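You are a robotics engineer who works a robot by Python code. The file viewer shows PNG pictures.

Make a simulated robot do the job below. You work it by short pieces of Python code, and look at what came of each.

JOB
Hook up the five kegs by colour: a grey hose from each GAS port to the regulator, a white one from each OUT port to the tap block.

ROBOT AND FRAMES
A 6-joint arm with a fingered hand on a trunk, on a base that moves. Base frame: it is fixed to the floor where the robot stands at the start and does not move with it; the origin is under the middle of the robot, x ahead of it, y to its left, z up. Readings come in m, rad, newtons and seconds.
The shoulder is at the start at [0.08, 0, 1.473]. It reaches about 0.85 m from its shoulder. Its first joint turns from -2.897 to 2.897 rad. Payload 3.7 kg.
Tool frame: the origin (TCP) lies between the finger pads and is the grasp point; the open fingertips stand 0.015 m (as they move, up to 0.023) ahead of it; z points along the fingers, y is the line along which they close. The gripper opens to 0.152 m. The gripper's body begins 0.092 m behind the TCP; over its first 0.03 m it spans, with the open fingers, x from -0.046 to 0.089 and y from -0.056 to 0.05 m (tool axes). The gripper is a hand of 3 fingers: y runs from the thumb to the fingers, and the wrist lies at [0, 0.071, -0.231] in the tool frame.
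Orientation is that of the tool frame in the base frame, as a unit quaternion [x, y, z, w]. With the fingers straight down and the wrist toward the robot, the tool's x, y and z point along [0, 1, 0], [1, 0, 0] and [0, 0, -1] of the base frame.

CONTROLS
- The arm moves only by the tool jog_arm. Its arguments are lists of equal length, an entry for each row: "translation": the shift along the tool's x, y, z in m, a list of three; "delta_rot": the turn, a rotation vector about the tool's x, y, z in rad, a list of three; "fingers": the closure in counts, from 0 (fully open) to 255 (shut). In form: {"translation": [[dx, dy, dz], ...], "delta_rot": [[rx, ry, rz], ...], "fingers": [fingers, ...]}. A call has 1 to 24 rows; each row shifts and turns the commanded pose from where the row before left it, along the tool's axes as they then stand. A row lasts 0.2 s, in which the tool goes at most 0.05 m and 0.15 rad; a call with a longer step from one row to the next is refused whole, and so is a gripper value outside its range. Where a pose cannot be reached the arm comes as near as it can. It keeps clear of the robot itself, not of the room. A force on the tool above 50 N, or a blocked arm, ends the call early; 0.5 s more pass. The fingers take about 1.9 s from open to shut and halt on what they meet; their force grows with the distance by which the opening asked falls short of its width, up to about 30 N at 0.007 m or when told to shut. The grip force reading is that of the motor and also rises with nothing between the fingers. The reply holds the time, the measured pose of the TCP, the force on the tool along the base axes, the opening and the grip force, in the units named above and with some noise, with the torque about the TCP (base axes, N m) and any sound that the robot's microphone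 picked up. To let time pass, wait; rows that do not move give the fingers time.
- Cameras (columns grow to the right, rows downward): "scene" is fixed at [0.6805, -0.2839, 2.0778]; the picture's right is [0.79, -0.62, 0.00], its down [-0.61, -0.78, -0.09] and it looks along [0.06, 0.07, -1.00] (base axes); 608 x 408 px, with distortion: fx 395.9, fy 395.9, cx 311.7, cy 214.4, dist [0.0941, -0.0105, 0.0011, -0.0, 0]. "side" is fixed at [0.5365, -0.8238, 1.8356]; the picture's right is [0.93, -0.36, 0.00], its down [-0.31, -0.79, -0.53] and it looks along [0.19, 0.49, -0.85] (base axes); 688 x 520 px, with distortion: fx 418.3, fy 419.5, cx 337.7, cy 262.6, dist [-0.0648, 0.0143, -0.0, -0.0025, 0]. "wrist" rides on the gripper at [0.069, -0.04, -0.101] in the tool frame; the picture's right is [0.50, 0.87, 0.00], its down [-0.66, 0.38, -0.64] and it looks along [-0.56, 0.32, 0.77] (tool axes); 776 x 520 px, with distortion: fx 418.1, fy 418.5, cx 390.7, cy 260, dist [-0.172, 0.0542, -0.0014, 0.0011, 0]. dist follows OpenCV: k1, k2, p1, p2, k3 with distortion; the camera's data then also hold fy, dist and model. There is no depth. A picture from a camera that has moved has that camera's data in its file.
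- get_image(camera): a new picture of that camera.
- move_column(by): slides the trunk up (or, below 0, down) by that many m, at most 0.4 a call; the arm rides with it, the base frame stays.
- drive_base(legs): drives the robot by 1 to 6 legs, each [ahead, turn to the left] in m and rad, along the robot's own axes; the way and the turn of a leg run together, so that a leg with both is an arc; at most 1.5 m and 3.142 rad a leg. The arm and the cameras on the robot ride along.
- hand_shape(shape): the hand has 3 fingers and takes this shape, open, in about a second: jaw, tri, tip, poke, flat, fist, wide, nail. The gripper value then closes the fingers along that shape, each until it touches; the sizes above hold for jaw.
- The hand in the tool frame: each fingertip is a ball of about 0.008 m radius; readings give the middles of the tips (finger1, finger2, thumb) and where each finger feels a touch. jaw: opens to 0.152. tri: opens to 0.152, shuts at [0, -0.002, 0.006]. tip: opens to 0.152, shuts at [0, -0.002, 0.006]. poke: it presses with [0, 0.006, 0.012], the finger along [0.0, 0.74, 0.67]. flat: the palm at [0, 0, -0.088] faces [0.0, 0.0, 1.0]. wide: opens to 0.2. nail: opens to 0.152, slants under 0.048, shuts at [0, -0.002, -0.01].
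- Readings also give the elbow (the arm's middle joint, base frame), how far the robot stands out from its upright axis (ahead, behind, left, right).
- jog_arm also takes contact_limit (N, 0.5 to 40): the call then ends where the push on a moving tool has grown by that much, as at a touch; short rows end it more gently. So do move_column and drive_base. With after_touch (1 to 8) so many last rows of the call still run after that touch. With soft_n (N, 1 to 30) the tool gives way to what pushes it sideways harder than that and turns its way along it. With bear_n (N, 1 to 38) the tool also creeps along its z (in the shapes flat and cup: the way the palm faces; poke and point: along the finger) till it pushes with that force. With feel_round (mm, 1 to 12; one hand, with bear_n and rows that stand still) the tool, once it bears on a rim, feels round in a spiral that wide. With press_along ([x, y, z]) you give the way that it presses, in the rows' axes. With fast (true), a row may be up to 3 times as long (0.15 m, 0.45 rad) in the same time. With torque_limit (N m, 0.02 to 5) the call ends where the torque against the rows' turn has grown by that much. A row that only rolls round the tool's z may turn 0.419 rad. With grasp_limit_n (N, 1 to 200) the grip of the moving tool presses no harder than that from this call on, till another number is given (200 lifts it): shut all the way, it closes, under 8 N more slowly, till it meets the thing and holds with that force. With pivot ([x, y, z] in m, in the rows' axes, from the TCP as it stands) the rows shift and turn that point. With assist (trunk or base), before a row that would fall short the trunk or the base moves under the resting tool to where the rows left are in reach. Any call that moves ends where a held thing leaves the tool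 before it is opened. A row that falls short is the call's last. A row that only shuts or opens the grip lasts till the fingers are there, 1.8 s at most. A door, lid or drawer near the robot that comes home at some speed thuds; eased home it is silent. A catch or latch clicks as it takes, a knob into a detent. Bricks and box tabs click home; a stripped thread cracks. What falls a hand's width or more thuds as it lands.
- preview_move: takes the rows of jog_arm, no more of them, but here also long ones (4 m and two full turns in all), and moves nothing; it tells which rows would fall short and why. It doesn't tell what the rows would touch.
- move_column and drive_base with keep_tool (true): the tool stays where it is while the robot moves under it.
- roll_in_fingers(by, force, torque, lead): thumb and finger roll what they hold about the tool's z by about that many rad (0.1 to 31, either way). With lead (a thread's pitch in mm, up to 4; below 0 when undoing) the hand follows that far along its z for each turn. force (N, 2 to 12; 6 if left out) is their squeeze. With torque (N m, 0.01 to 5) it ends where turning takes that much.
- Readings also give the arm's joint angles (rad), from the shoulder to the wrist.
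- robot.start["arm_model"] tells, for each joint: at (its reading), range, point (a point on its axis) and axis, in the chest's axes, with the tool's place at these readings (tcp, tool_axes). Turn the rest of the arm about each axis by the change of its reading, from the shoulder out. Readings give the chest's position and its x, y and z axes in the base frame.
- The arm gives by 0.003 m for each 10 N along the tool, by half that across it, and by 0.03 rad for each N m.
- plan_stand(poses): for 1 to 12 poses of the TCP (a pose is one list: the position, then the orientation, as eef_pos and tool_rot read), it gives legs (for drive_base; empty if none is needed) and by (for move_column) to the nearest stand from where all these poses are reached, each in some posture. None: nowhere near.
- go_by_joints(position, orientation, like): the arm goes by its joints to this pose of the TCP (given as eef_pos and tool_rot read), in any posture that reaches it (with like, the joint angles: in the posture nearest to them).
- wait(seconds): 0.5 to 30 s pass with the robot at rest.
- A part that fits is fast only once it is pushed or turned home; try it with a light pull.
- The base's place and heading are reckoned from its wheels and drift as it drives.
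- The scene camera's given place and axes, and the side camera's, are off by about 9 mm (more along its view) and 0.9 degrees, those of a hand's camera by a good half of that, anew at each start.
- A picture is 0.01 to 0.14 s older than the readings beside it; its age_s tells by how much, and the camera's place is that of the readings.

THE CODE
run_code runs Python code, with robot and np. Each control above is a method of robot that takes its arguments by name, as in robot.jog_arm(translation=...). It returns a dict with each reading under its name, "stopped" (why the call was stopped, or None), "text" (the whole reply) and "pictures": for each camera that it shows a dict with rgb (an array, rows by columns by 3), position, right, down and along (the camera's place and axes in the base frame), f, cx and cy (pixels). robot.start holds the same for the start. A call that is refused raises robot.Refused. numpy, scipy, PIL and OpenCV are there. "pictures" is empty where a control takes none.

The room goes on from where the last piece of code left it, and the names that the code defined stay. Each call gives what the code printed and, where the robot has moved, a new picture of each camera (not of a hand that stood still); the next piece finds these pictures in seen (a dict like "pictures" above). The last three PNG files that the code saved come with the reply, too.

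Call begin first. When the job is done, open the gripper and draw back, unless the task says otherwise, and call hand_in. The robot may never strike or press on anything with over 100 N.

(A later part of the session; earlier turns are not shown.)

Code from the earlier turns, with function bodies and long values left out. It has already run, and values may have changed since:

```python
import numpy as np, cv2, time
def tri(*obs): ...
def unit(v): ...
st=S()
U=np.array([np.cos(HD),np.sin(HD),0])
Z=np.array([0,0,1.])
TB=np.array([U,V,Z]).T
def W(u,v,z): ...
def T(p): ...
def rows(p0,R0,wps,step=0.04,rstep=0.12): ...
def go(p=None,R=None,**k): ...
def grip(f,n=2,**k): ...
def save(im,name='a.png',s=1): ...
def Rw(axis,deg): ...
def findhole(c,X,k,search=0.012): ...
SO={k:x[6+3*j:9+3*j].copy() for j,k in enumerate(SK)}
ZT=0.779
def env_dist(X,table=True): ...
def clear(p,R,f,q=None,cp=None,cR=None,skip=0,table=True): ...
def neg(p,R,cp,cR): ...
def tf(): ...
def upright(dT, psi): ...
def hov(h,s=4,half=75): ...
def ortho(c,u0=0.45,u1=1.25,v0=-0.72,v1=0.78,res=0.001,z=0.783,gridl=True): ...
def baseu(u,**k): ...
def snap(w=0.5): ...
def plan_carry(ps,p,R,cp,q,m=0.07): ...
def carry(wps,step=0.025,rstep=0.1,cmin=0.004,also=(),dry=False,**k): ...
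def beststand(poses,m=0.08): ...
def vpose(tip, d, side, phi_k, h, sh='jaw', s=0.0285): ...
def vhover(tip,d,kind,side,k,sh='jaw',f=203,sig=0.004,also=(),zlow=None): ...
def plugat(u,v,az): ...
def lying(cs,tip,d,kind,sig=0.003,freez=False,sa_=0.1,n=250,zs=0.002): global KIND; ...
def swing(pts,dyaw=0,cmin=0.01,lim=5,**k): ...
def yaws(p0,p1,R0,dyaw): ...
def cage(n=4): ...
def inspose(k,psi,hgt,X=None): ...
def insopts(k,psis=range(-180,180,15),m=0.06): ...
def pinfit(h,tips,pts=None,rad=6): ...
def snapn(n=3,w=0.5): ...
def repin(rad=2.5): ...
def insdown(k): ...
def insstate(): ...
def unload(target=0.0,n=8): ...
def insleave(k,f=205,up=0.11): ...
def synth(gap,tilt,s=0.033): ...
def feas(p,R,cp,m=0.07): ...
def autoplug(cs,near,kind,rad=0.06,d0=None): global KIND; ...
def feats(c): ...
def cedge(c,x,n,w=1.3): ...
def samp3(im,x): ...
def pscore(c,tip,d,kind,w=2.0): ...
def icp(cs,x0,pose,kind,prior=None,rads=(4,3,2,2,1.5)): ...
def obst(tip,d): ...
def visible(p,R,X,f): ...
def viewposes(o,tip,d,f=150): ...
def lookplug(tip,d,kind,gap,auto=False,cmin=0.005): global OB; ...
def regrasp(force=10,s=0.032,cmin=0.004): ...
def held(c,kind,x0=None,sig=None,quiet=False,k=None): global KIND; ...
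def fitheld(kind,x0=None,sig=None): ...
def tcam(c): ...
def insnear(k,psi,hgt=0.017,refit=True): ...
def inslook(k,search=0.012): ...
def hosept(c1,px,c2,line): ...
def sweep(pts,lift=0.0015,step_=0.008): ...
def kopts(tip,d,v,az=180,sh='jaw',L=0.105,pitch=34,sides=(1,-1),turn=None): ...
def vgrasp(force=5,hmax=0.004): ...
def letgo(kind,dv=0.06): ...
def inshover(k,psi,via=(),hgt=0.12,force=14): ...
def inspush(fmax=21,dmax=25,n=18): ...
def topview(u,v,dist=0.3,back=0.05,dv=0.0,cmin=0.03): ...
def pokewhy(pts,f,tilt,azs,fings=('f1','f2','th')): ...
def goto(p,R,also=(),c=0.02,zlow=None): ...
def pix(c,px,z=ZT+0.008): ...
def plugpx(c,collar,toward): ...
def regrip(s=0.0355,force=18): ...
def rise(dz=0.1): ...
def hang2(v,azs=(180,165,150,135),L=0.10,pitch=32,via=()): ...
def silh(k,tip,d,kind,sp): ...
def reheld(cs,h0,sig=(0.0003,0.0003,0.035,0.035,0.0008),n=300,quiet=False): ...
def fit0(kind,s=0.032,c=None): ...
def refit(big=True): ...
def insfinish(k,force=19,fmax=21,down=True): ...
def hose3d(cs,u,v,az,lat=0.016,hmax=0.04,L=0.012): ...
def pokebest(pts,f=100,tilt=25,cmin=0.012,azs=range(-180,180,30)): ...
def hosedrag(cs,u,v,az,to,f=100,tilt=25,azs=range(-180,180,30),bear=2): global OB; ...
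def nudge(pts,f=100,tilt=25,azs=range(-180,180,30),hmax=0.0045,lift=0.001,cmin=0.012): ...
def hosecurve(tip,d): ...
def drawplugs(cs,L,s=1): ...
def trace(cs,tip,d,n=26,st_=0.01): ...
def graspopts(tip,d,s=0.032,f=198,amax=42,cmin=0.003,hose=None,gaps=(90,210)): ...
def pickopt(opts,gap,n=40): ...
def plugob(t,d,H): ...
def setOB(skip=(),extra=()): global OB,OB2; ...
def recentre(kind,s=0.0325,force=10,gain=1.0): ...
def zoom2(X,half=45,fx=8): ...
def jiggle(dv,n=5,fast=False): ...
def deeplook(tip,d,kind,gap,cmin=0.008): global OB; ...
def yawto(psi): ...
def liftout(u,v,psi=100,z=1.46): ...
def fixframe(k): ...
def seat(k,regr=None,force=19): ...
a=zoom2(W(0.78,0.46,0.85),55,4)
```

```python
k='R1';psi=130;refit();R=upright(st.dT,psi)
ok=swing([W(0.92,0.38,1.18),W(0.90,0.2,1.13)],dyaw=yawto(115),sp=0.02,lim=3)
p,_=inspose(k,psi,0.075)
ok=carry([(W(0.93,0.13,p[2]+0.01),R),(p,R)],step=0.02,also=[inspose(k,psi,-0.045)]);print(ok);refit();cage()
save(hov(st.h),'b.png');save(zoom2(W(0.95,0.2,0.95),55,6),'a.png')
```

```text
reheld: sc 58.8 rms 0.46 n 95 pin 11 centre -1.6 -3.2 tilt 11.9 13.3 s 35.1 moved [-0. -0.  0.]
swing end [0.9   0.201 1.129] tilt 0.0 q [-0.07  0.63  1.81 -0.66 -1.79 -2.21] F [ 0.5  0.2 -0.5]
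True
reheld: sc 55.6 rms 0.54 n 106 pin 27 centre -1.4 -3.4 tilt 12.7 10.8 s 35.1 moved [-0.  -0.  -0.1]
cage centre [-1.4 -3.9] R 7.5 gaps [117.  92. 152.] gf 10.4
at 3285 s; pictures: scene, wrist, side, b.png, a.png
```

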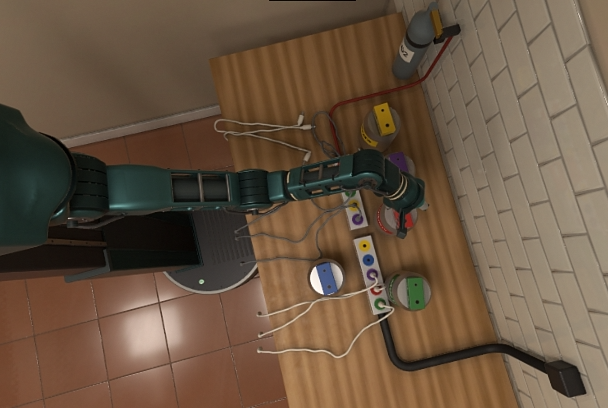

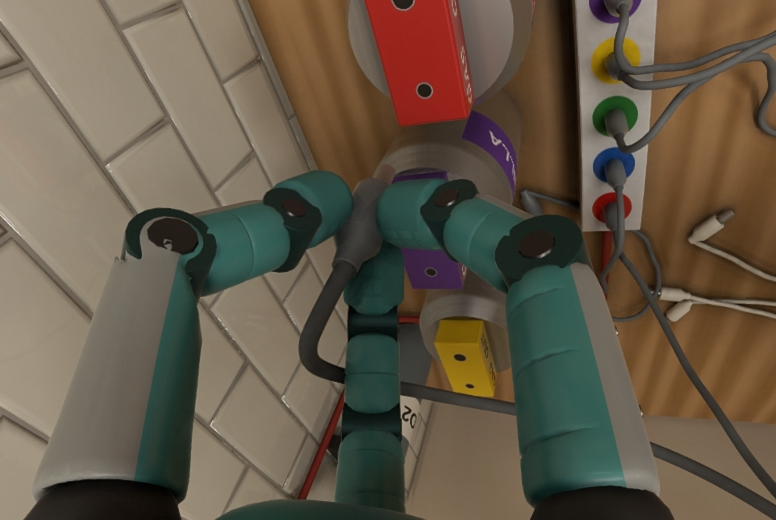

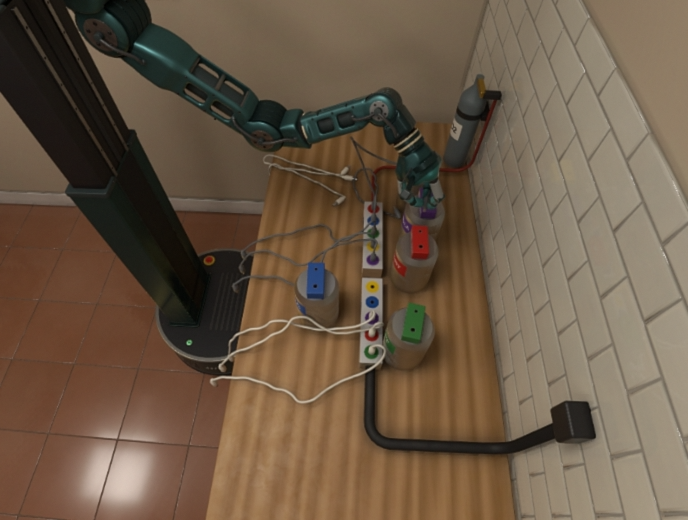

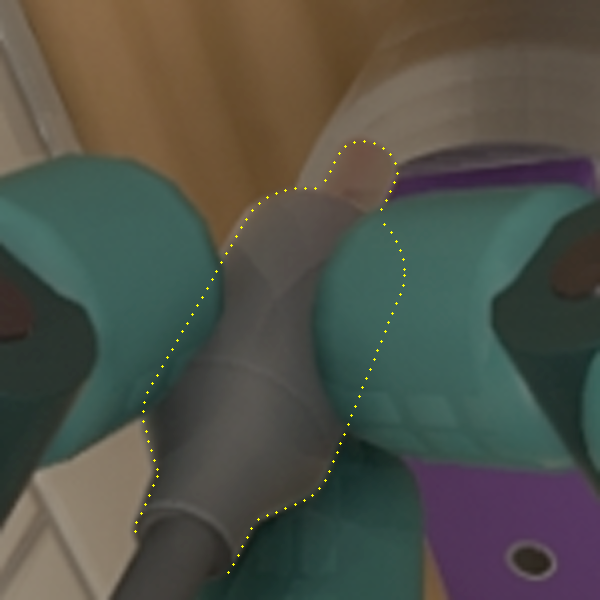

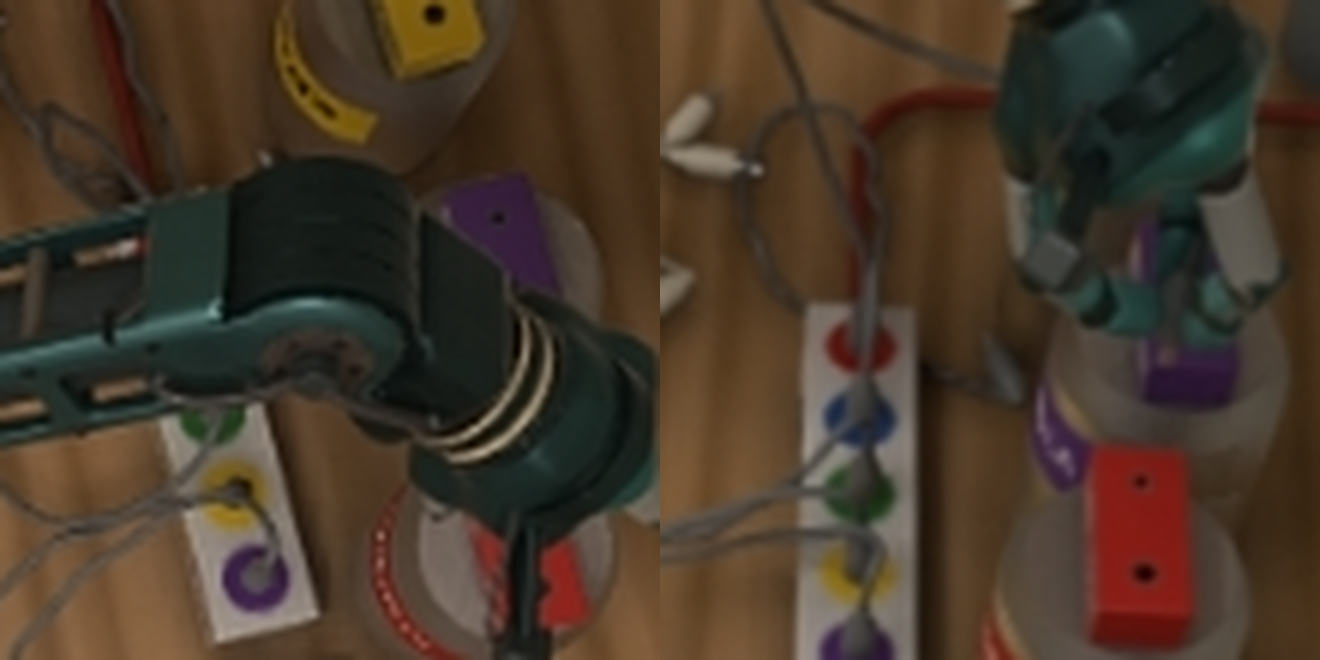

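```python
def holetri(k,cs):
    obs=[]
    for c in cs:
        Y,q,uv=findhole(c,st.Y if getattr(st,'Yk',None)==k else SO[k],k,0.014);obs.append((c,uv))
    X,e=tri(*obs);print('hole tri',T(X),'off nominal',(T(X-SO[k])*1000).round(1),'err %.4f'%e);return X
st.Yk=None;c1=st.c;st.cA=c1
im=inshover(k,psi,hgt=0.06);save(im,'b.png');c2=st.c;tf();X=holetri(k,[c1,c2])
```

```text
reheld: sc 53.6 rms 0.48 n 109 pin 27 centre -1.7 -3.4 tilt 12.9 10.9 s 35.6 moved [-0.1  0.1  0.5]
hole q 0.78 off nominal [ 3.9 -7.7  0. ] tip-hole [-3.4  9.1 29.1]
reheld: sc 55.5 rms 0.55 n 108 pin 20 centre -1.7 -3.8 tilt 13.6 8.5 s 36.0 moved [ 0.6 -1.8  0.5]
hole q 0.77 off nominal [ 3.3 -7.9  0. ] tip-hole [ 0.9 -2.  16.9]
  f 255 r [10.8 12.7 16.6] z [3.8 5.2 6.8] open 0.0124 gf 13.9 touch [[0.0048, 0.0006, 0.0064], [-0.0054, 0.0026, 0.0051], [-0.0003, -0.0113, 0.0062]] F [-0.5 -0.3 -0.5]
hole tri [1.0108 0.0932 0.9758] off nominal [ 3.4 -8.4  0.6] err 0.0004
at 3295 s; pictures: scene, wrist, side, b.png
```

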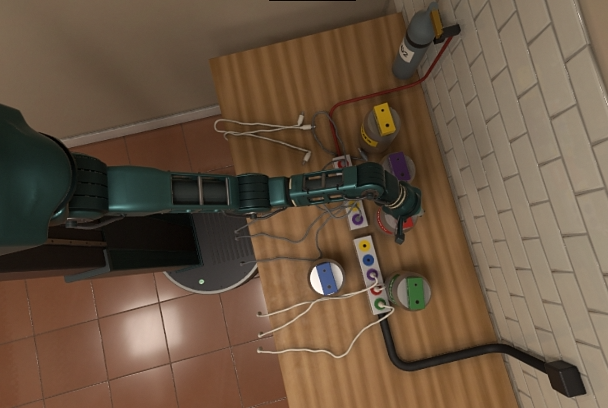

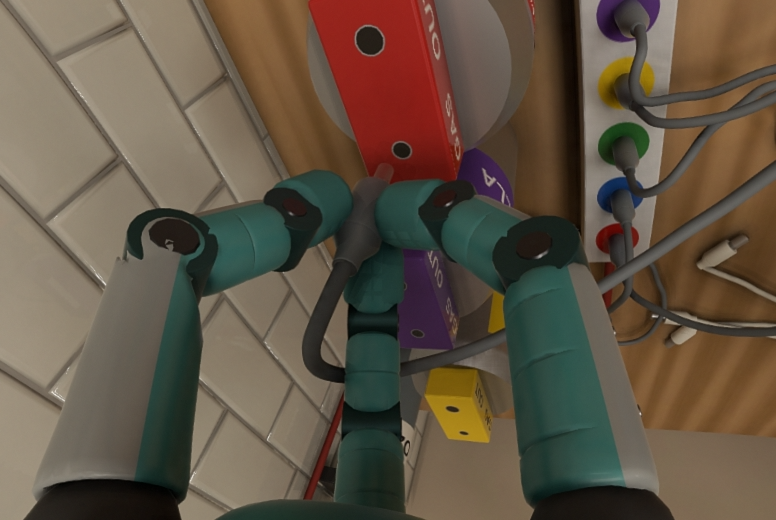

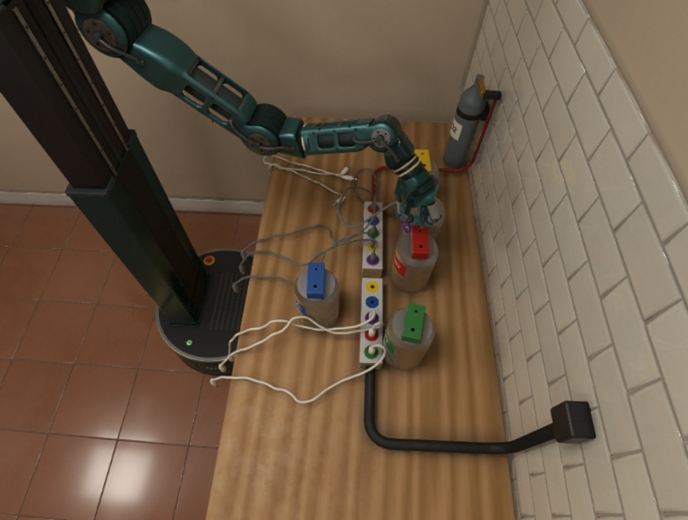

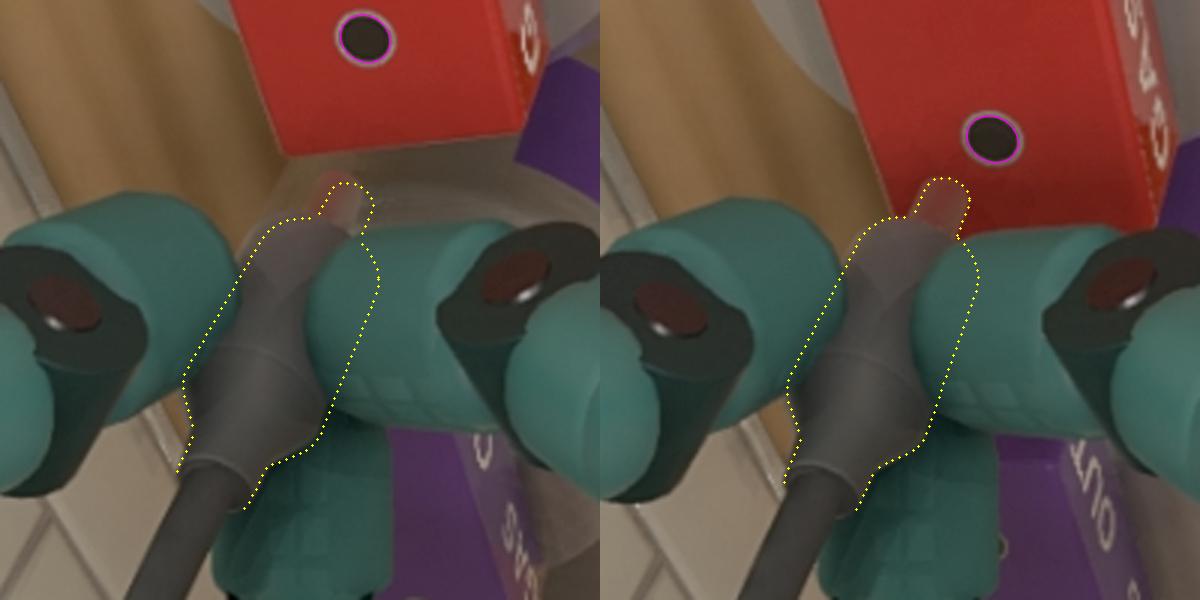

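```python
reheld([snapn()],st.h);im=insnear(k,psi,0.015);save(im,'c.png')
ok=seat(k);print(ok);save(st.c['rgb'][60:330,230:530],'b.png',3)
```

```text
reheld: sc 58.2 rms 0.55 n 108 pin 21 centre -1.6 -3.8 tilt 13.6 8.5 s 35.9 moved [ 0.1 -0.1 -0. ]
reheld: sc 58.1 rms 0.55 n 106 pin 21 centre -1.6 -3.8 tilt 13.6 8.4 s 36.0 moved [-0.1 -0.   0. ]
hole q 0.78 off nominal [ 3.8 -7.5  0. ] tip-hole [ 0.7 -0.  15.2]
left [ 0.3  0.7 -0. ]
STOPPED: stopped in row 7: the force on the tool changed by as much as was asked; th
tip-hole [-0.7 -0.9 -3.5] F [0.1 0.9 0.4] touch [[4.5, 1.9, 4.6], [-6.8, 1.9, 5.2], [-0.1, -11.2, 6.1]]
4.0:2(1) 4.8:1(1) 7.5:2(2) 8.0:3(1) 7.4:5(1) 10.6:4(1)
tip-hole [ -1.2  -0.2 -10.7] F [0.9 0.9 3.9] touch [[4.3, 1.1, 5.2], [-6.4, 2.7, 5.1], [-0.1, -11.9, 6.2]]
  unload depth 10.5 F [0.6 0.8 0.9]
tip-hole [ -1.   -1.1 -11.1] F [-0.8  0.4 -0.6] touch [[3.8, 2.1, 6.5], [-8.9, 3.8, 4.6], [-0.7, -9.8, 4.9]]
  >> heard: snap
12.0:0(1) 12.4:3(1) 10.8:4(1) 12.6:4(1) 12.7:6(1) 13.1:8(2) 14.1:9(1) 14.4:10(2) 14.6:10(2) 14.6:12(2) 15.0:13(3) 17.4:14(2) 20.7:12(2) 21.0:14(2)
tip-hole [ -2.4  -1.1 -21.1] F [-1.6  0.  14.3] touch [[5.0, 1.9, 5.3], [-9.0, 3.7, 4.3], [-0.5, -9.2, 5.4]]
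True
at 3331 s; pictures: scene, wrist, side, c.png, b.png
```

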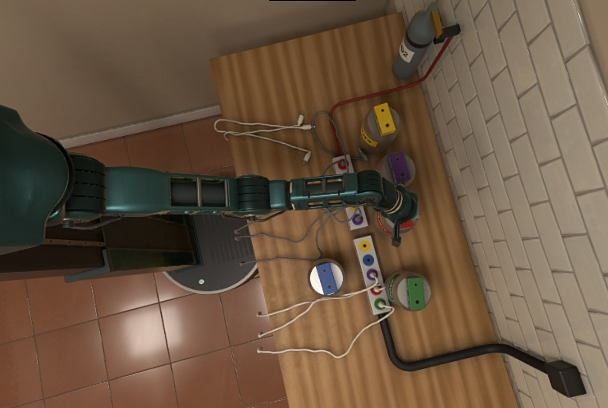

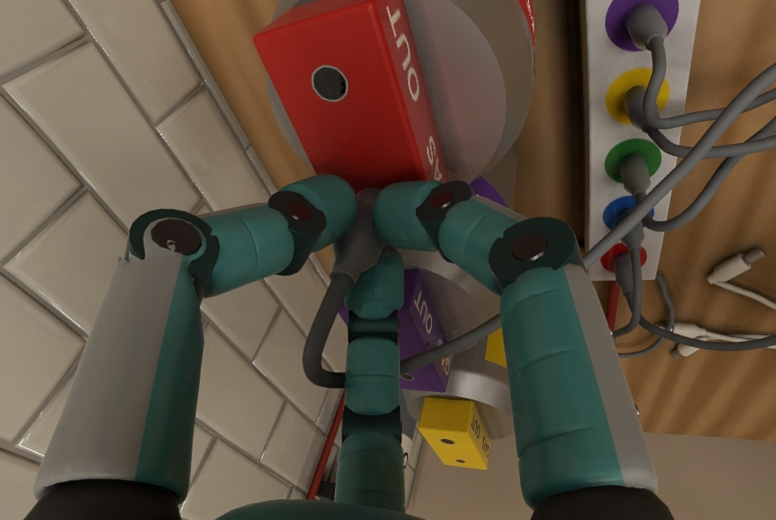

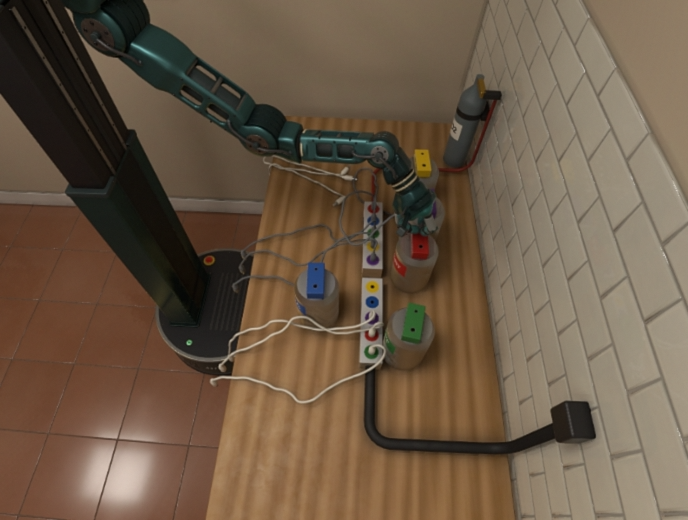

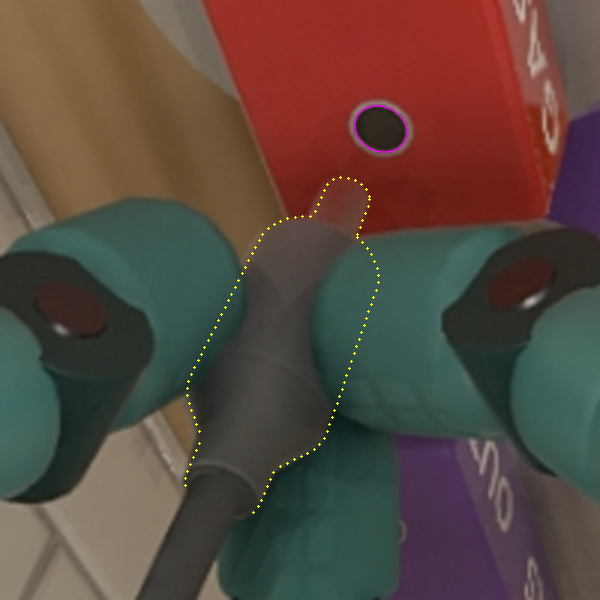

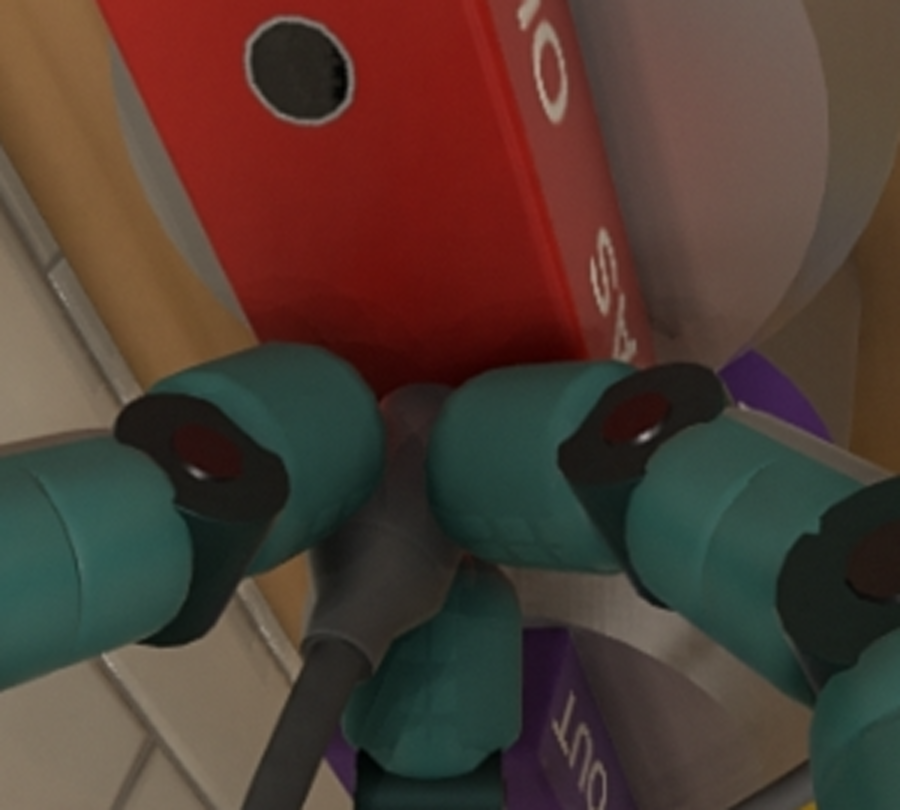

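```python
fixframe(k);c=insleave(k,f=212,up=0.14);setOB();grip(0,3)
save(zoom2(W(0.93,0.2,0.95),60,6),'b.png')
```

```text
unload depth 19.3 F [ 0.1 -1.   0.5]
  unload depth 18.4 F [-0.6 -0.2 -2.8]
  unload depth 18.2 F [-0.6  0.2 -0.8]
pull test ok ['R1', 'Rblue', 'Rgreen', 'Rpurple', 'Rred', 'Ryellow', 'Tgreen', 'Tpurple', 'Tred']
at 3356 s; pictures: scene, wrist, side, b.png
```

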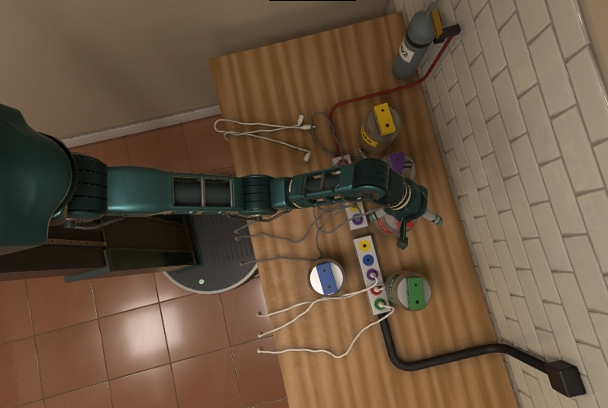

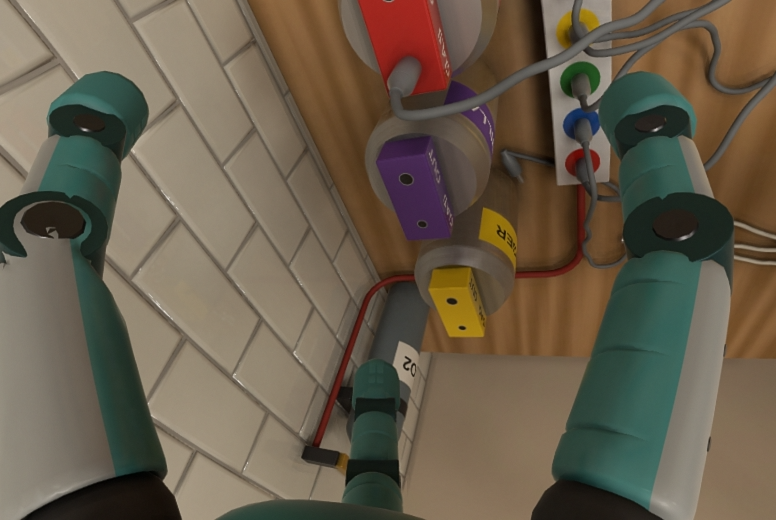

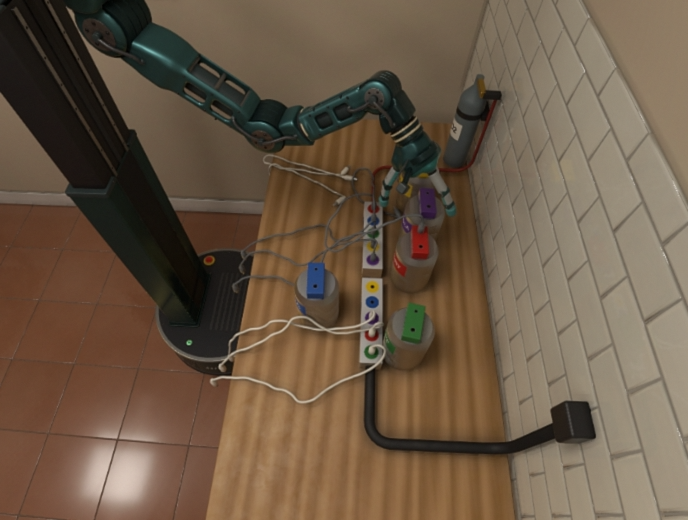

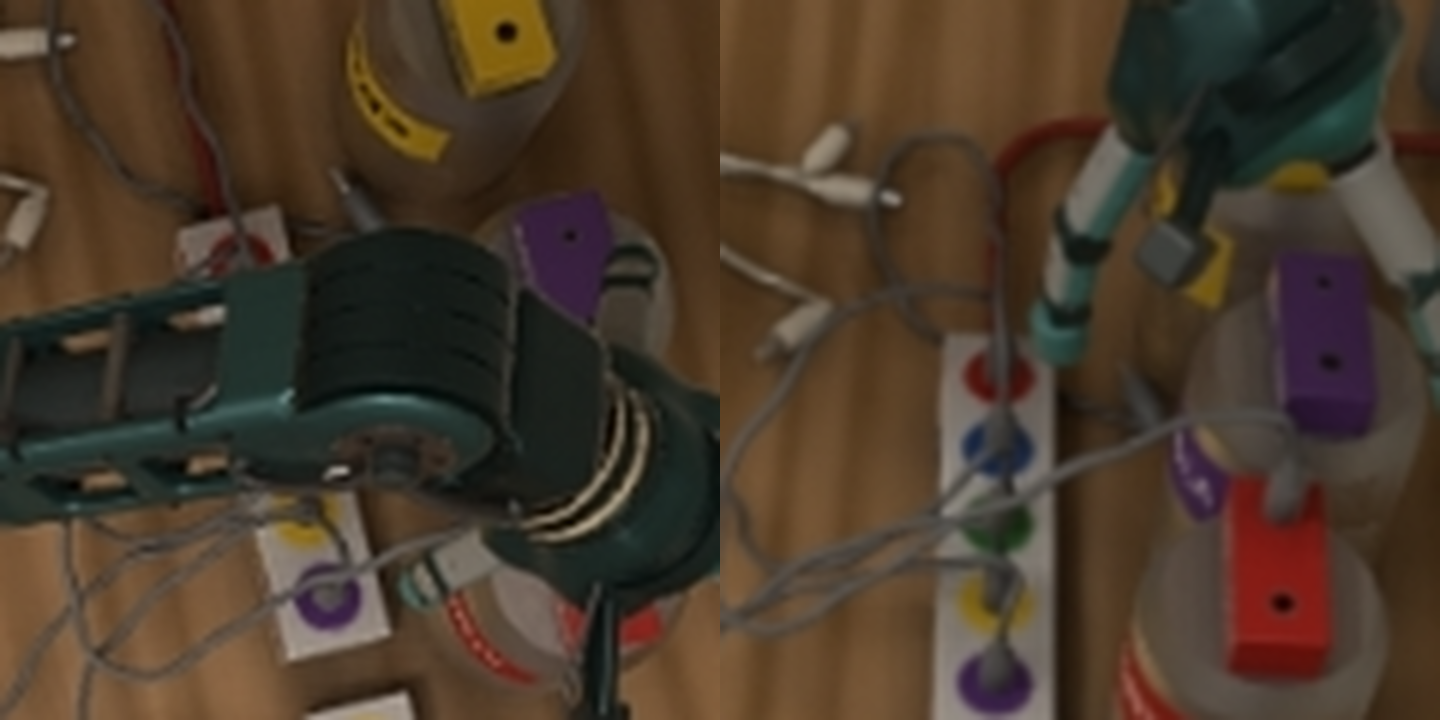

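```python
TAILS=[-0.14,-0.19,-0.235,0.13,0.06,0.17];setOB()
cT=topview(0.68,0.48,0.32,0.03);save(ortho(cT,0.46,0.95,0.28,0.68,0.0005),'a.png')
```

```text
at 3361 s; pictures: scene, wrist, side, a.png
```

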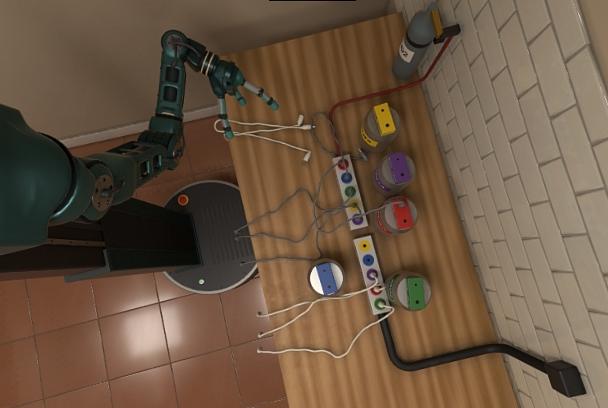

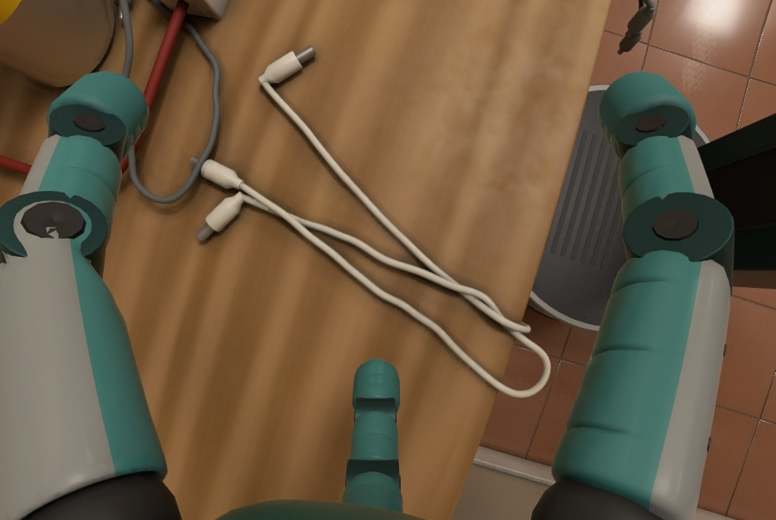

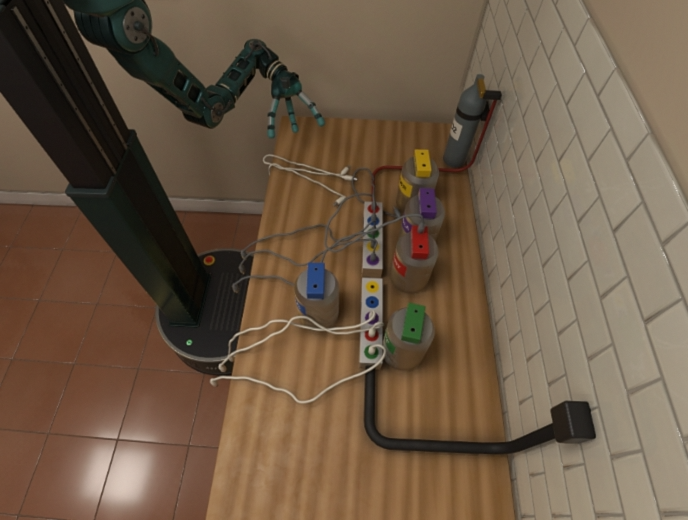

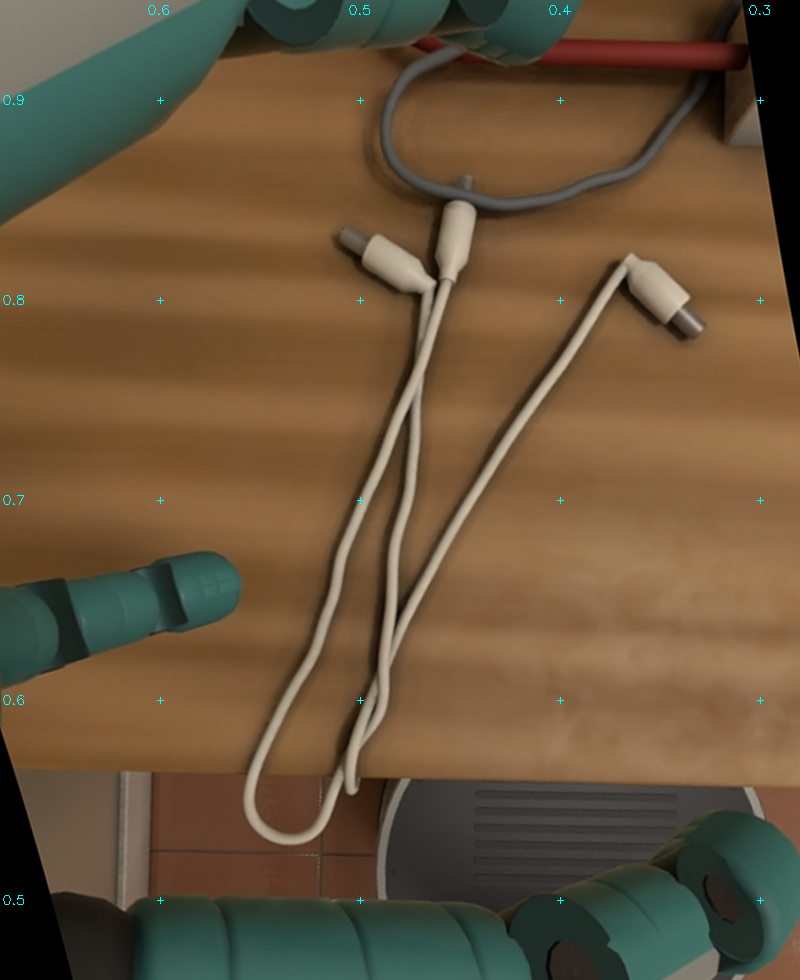

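```python
ok,im=nudge([(0.843,0.475),(0.828,0.452),(0.808,0.425)],azs=range(-180,180,30),hmax=0.005);print(ok);save(im,'b.png')
grip(0,3);cT=topview(0.76,0.46,0.29,0.04);save(ortho(cT,0.52,0.95,0.28,0.68,0.0005),'a.png')
```

```text
poke (np.float64(0.21410708115326094), 'f2', 120)
  stand -> [0.397 0.249 1.472]
STOPPED: stopped in row 17: the force on the tool changed by as much as was asked; t
touch height 1.4 [None, [-0.05, 0.0255, 0.0166], None]
True
at 3389 s; pictures: scene, wrist, side, b.png, a.png
```

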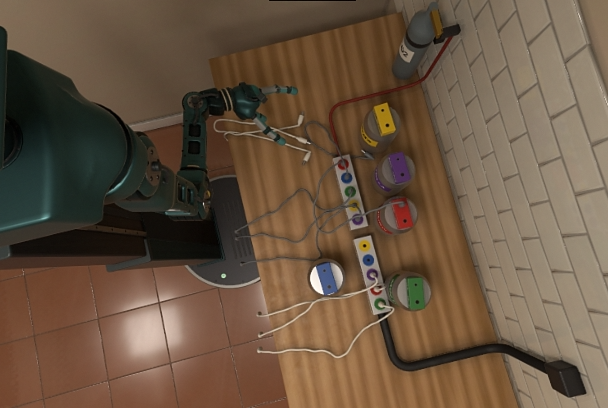

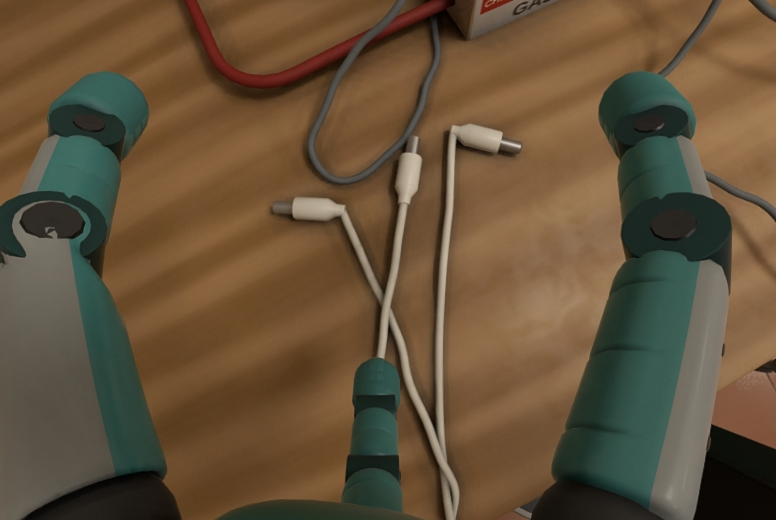

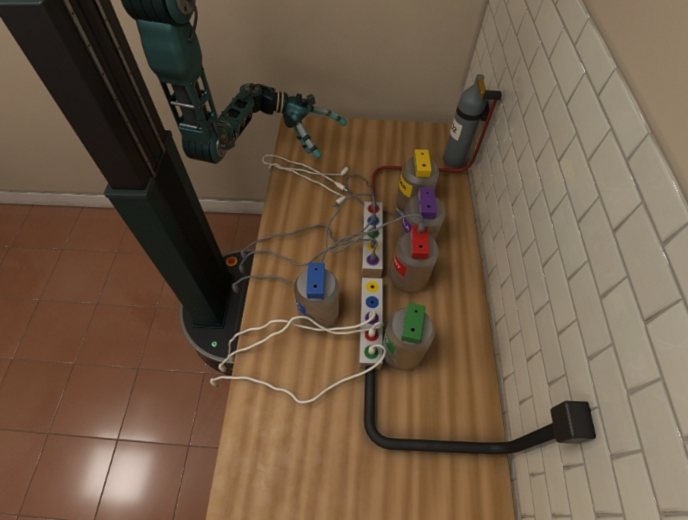

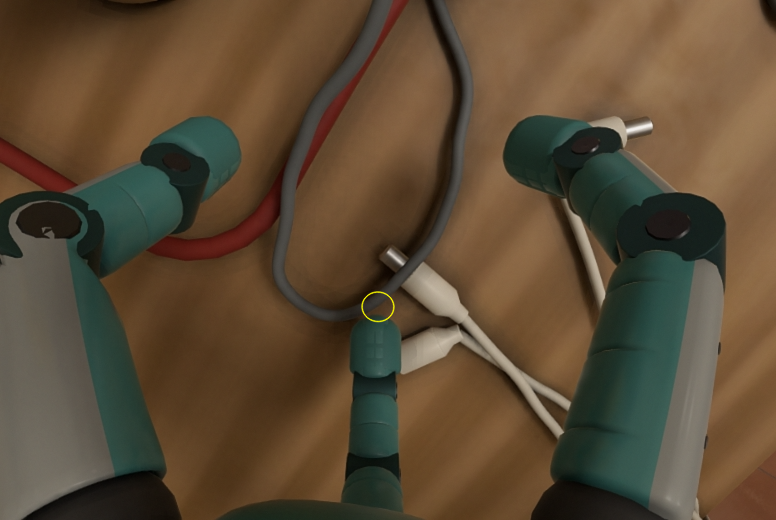

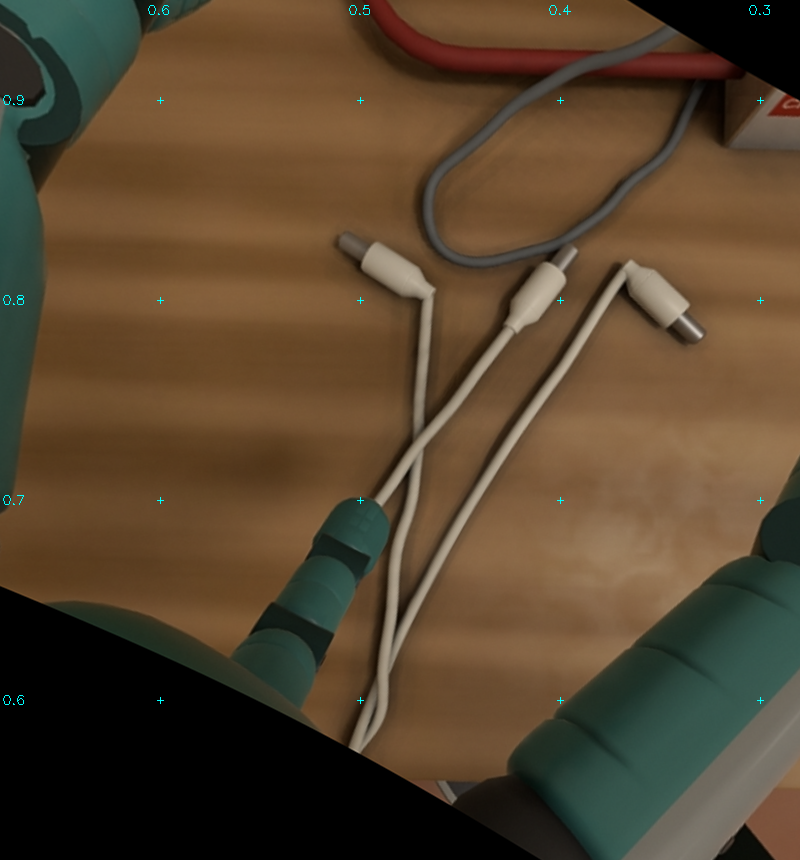

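```python
if '_env0' not in globals(): _env0=env_dist
def env_dist(X,table=True):
    d,nm=_env0(X,table);Y=X@TB;P=np.array([[0.90,0.31,0.805],[0.90,0.45,0.805],[0.94,0.487,0.805],[1.2,0.487,0.805]]);e=[]
    for a,b in zip(P,P[1:]):
        t=np.clip((Y-a)@(b-a)/((b-a)@(b-a)),0,1);e.append(np.linalg.norm(Y-a-t[:,None]*(b-a),axis=1)-0.006)
    return np.vstack([d,np.min(e,0)]),nm+['redpipe']
ok,im=nudge([(0.845,0.44),(0.860,0.48),(0.870,0.56),(0.870,0.65)],azs=range(-60,91,30),hmax=0.005,cmin=0.008);print(ok);save(im,'b.png')
grip(0,3);cT=topview(0.80,0.48,0.32,0.05,dv=-0.03);save(ortho(cT,0.55,1.02,0.28,0.75,0.0005),'a.png')
```

```text
poke (np.float64(0.045445945041615324), 'th', 0)
  stand -> [0.468 0.248 1.373]
STOPPED: stopped in row 17: the force on the tool changed by as much as was asked; t
touch height 0.5 [None, None, [0.0, -0.0579, 0.0148]]
STOPPED: stopped in row 11: the force on the tool changed by as much as was asked; t
False
at 3417 s; pictures: scene, wrist, side, b.png, a.png
```

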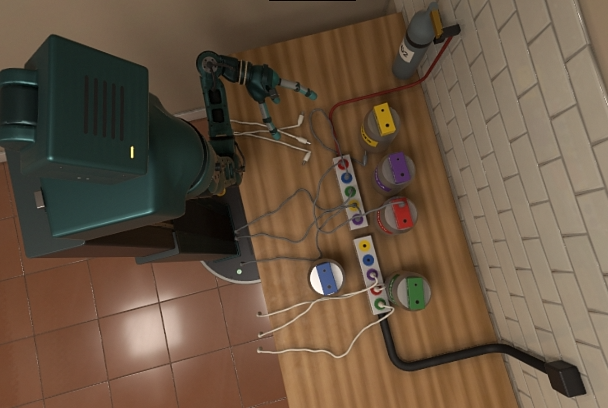

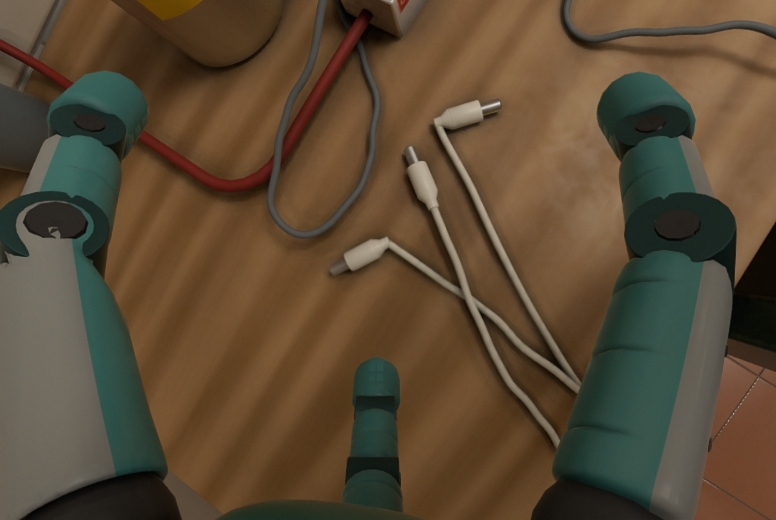

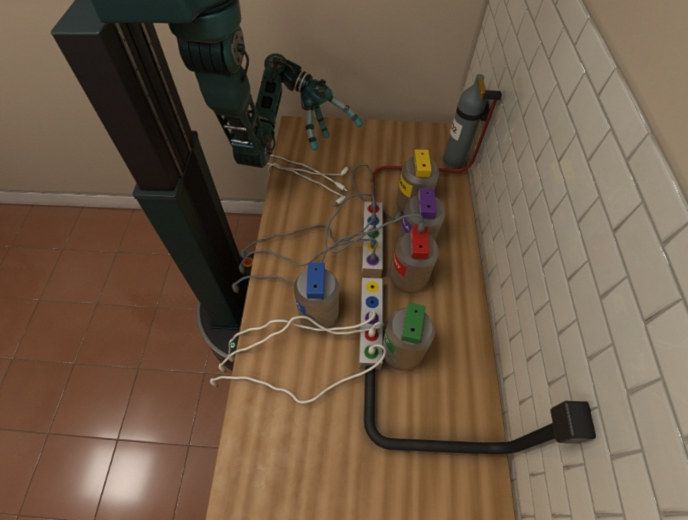

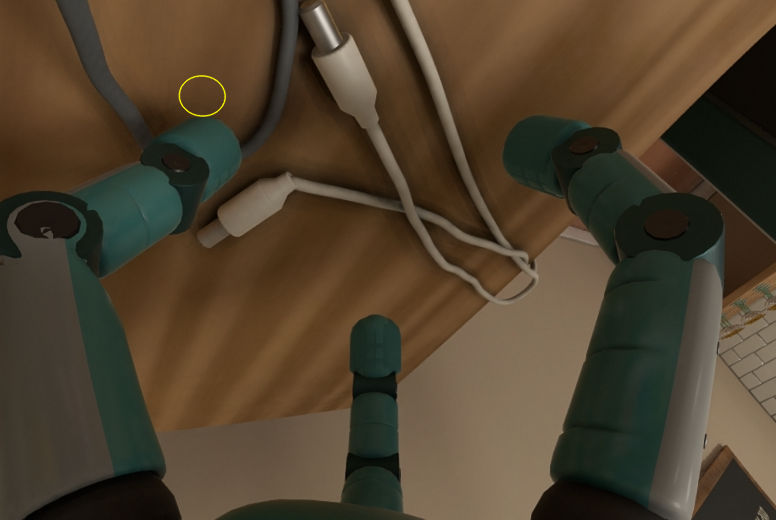

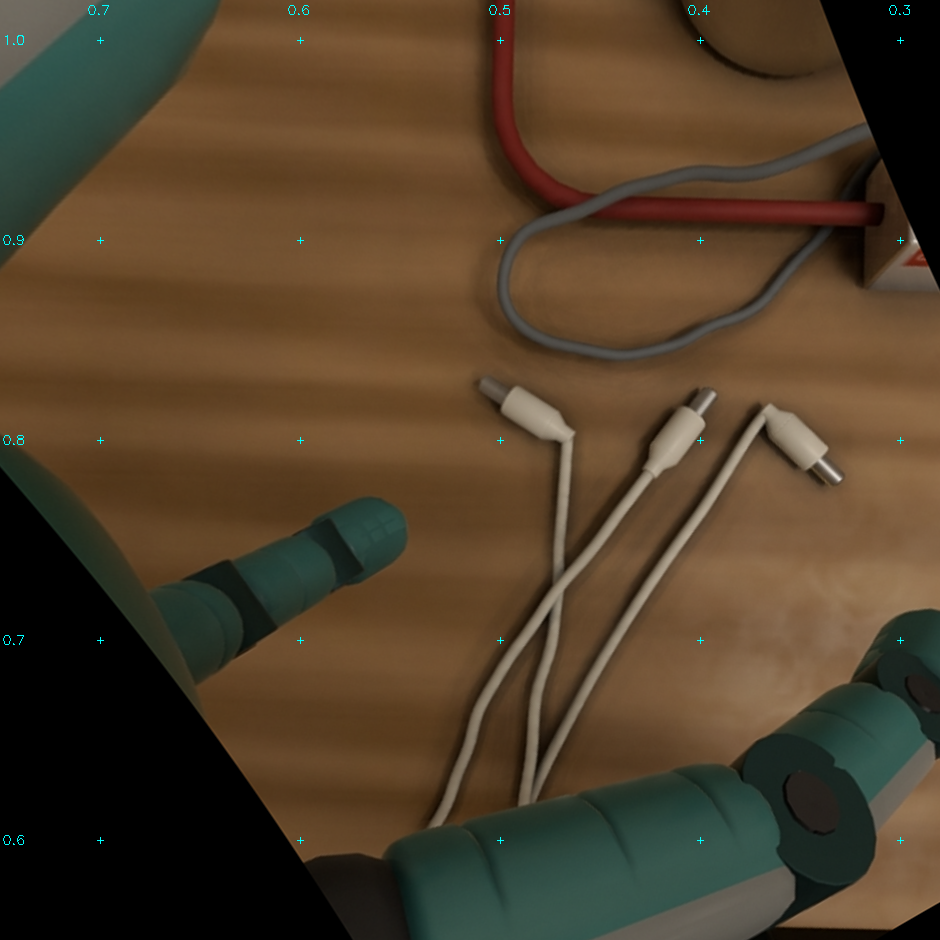

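```python
tip,d=lying(cT,*plugat(0.824,0.393,-37),'w',0.003)
def pickopts(tip,d,dest,daz,sides=(1,-1)):
    for side in sides:
        for k in (0,1,2):
            p,R=vpose(tip,d,side,k,0);p2=W(*dest,p[2]);R2=Rw(Z,daz)@R
            b=beststand([(p,R),(p+0.06*Z,R)])
            if b is None: continue
            q=neg(p,R,b[1],st.cR);ps=rows(p+0.03*Z,R,yaws(p+0.04*Z,p2+0.04*Z,R,daz)+[(p2,R2)],0.02,0.12)[2];plan,cp=plan_carry(ps,p+0.03*Z,R,b[1],q)
            print('side',side,'k',k,T(b[1]).round(2),'q7 %.2f'%q[5],'clr %.3f %s'%clear(p,R,203,table=False)[:2],('fails at %d/%d'%(cp,len(ps))) if plan is None else (len(plan),T(cp).round(2)))
pickopts(tip,d,(0.83,0.645),55)
```

```text
fit score 0.91 rms 0.12 n 78 tip [0.8236 0.3952 0.787 ] az -36.6 el 0.0 moved [-0.4  2.2 -0. ]
side 1 k 1 [0.4  0.25 1.47] q7 -1.12 clr 0.059 redpipe (1, array([0.5 , 0.25, 1.42]))
side 1 k 2 [0.44 0.25 1.47] q7 2.35 clr 0.059 redpipe (1, array([0.44, 0.25, 1.37]))
side -1 k 0 [0.47 0.25 1.47] q7 -1.94 clr 0.036 redpipe (1, array([0.5 , 0.25, 1.47]))
side -1 k 1 [0.47 0.25 1.47] q7 1.34 clr 0.036 redpipe (2, array([0.47, 0.25, 1.32]))
at 3417 s; pictures: none, as the robot has not moved
```

```python
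def setdown(dest,daz,via=(),h=0.045):
    R=st.R.copy();z0=st.p[2]-0.015;p=st.p.copy();p[2]=z0+h;pts=[p]+[W(*x) for x in via]+[W(*dest,z0+h)]
    Ls=np.r_[0,np.cumsum([np.linalg.norm(y-x) for x,y in zip(pts,pts[1:])])];wp=[(p,R)]
    for i in range(1,len(pts)):
        wp+=yaws(pts[i-1],pts[i],wp[-1][1],daz*(Ls[i]-Ls[i-1])/Ls[-1])
    R2=wp[-1][1];ok=carry(wp,step=0.015,also=[(W(*dest,z0),R2)]);tf()
    go(W(*dest,z0+0.012),R2,step=0.01,contact_limit=3);go(W(*dest,z0-0.004),R2,step=0.002,contact_limit=2.5)
    grip(200,3);go(st.p+0.06*Z,step=0.015,contact_limit=4);return ok
im=vhover(tip,d,'w',1,1,f=205);save(im,'c.png')
if st.fit>0.45:
    ok=vgrasp(6);print(ok)
    if ok:
        setdown((0.82,0.645),55,via=[(0.83,0.52,ZT+0.065)])
        grip(0,3);cT=topview(0.74,0.50,0.32,0.04,dv=-0.03);save(ortho(cT,0.50,0.98,0.26,0.75,0.0005),'a.png')
```

```text
stand -> [0.402 0.249 1.469]
fit score 0.55 rms 0.11 n 90 tip [0.8227 0.3954 0.787 ] az -39.9 el 0.0 moved [-0.9  0.1  0. ]
STOPPED: stopped in row 14: the force on the tool changed by as much as was asked; t
touch height 1.6 None
  f 255 r [16.6 17.5 14.3] z [5.1 6.4 5.3] open 0.0168 gf 5.8 touch [[0.007, 0.0092, 0.0064], [-0.0106, 0.0062, 0.0061], [-0.0038, -0.0119, 0.0044]] F [ 0.4  0.4 -0.2]
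True
  stand -> [0.469 0.247 1.424]
  stand -> [0.498 0.248 1.42 ]
  f 255 r [16.6 17.5 14.2] z [5.1 6.4 4.1] open 0.0176 gf 5.9 touch [[0.0079, 0.009, 0.0058], [-0.0101, 0.0058, 0.0063], [-0.0036, -0.0121, 0.0049]] F [-0.3  0.4 -0.3]
STOPPED: stopped in row 7: the force on the tool changed by as much as was asked; th
at 3461 s; pictures: scene, wrist, side, c.png, a.png
```

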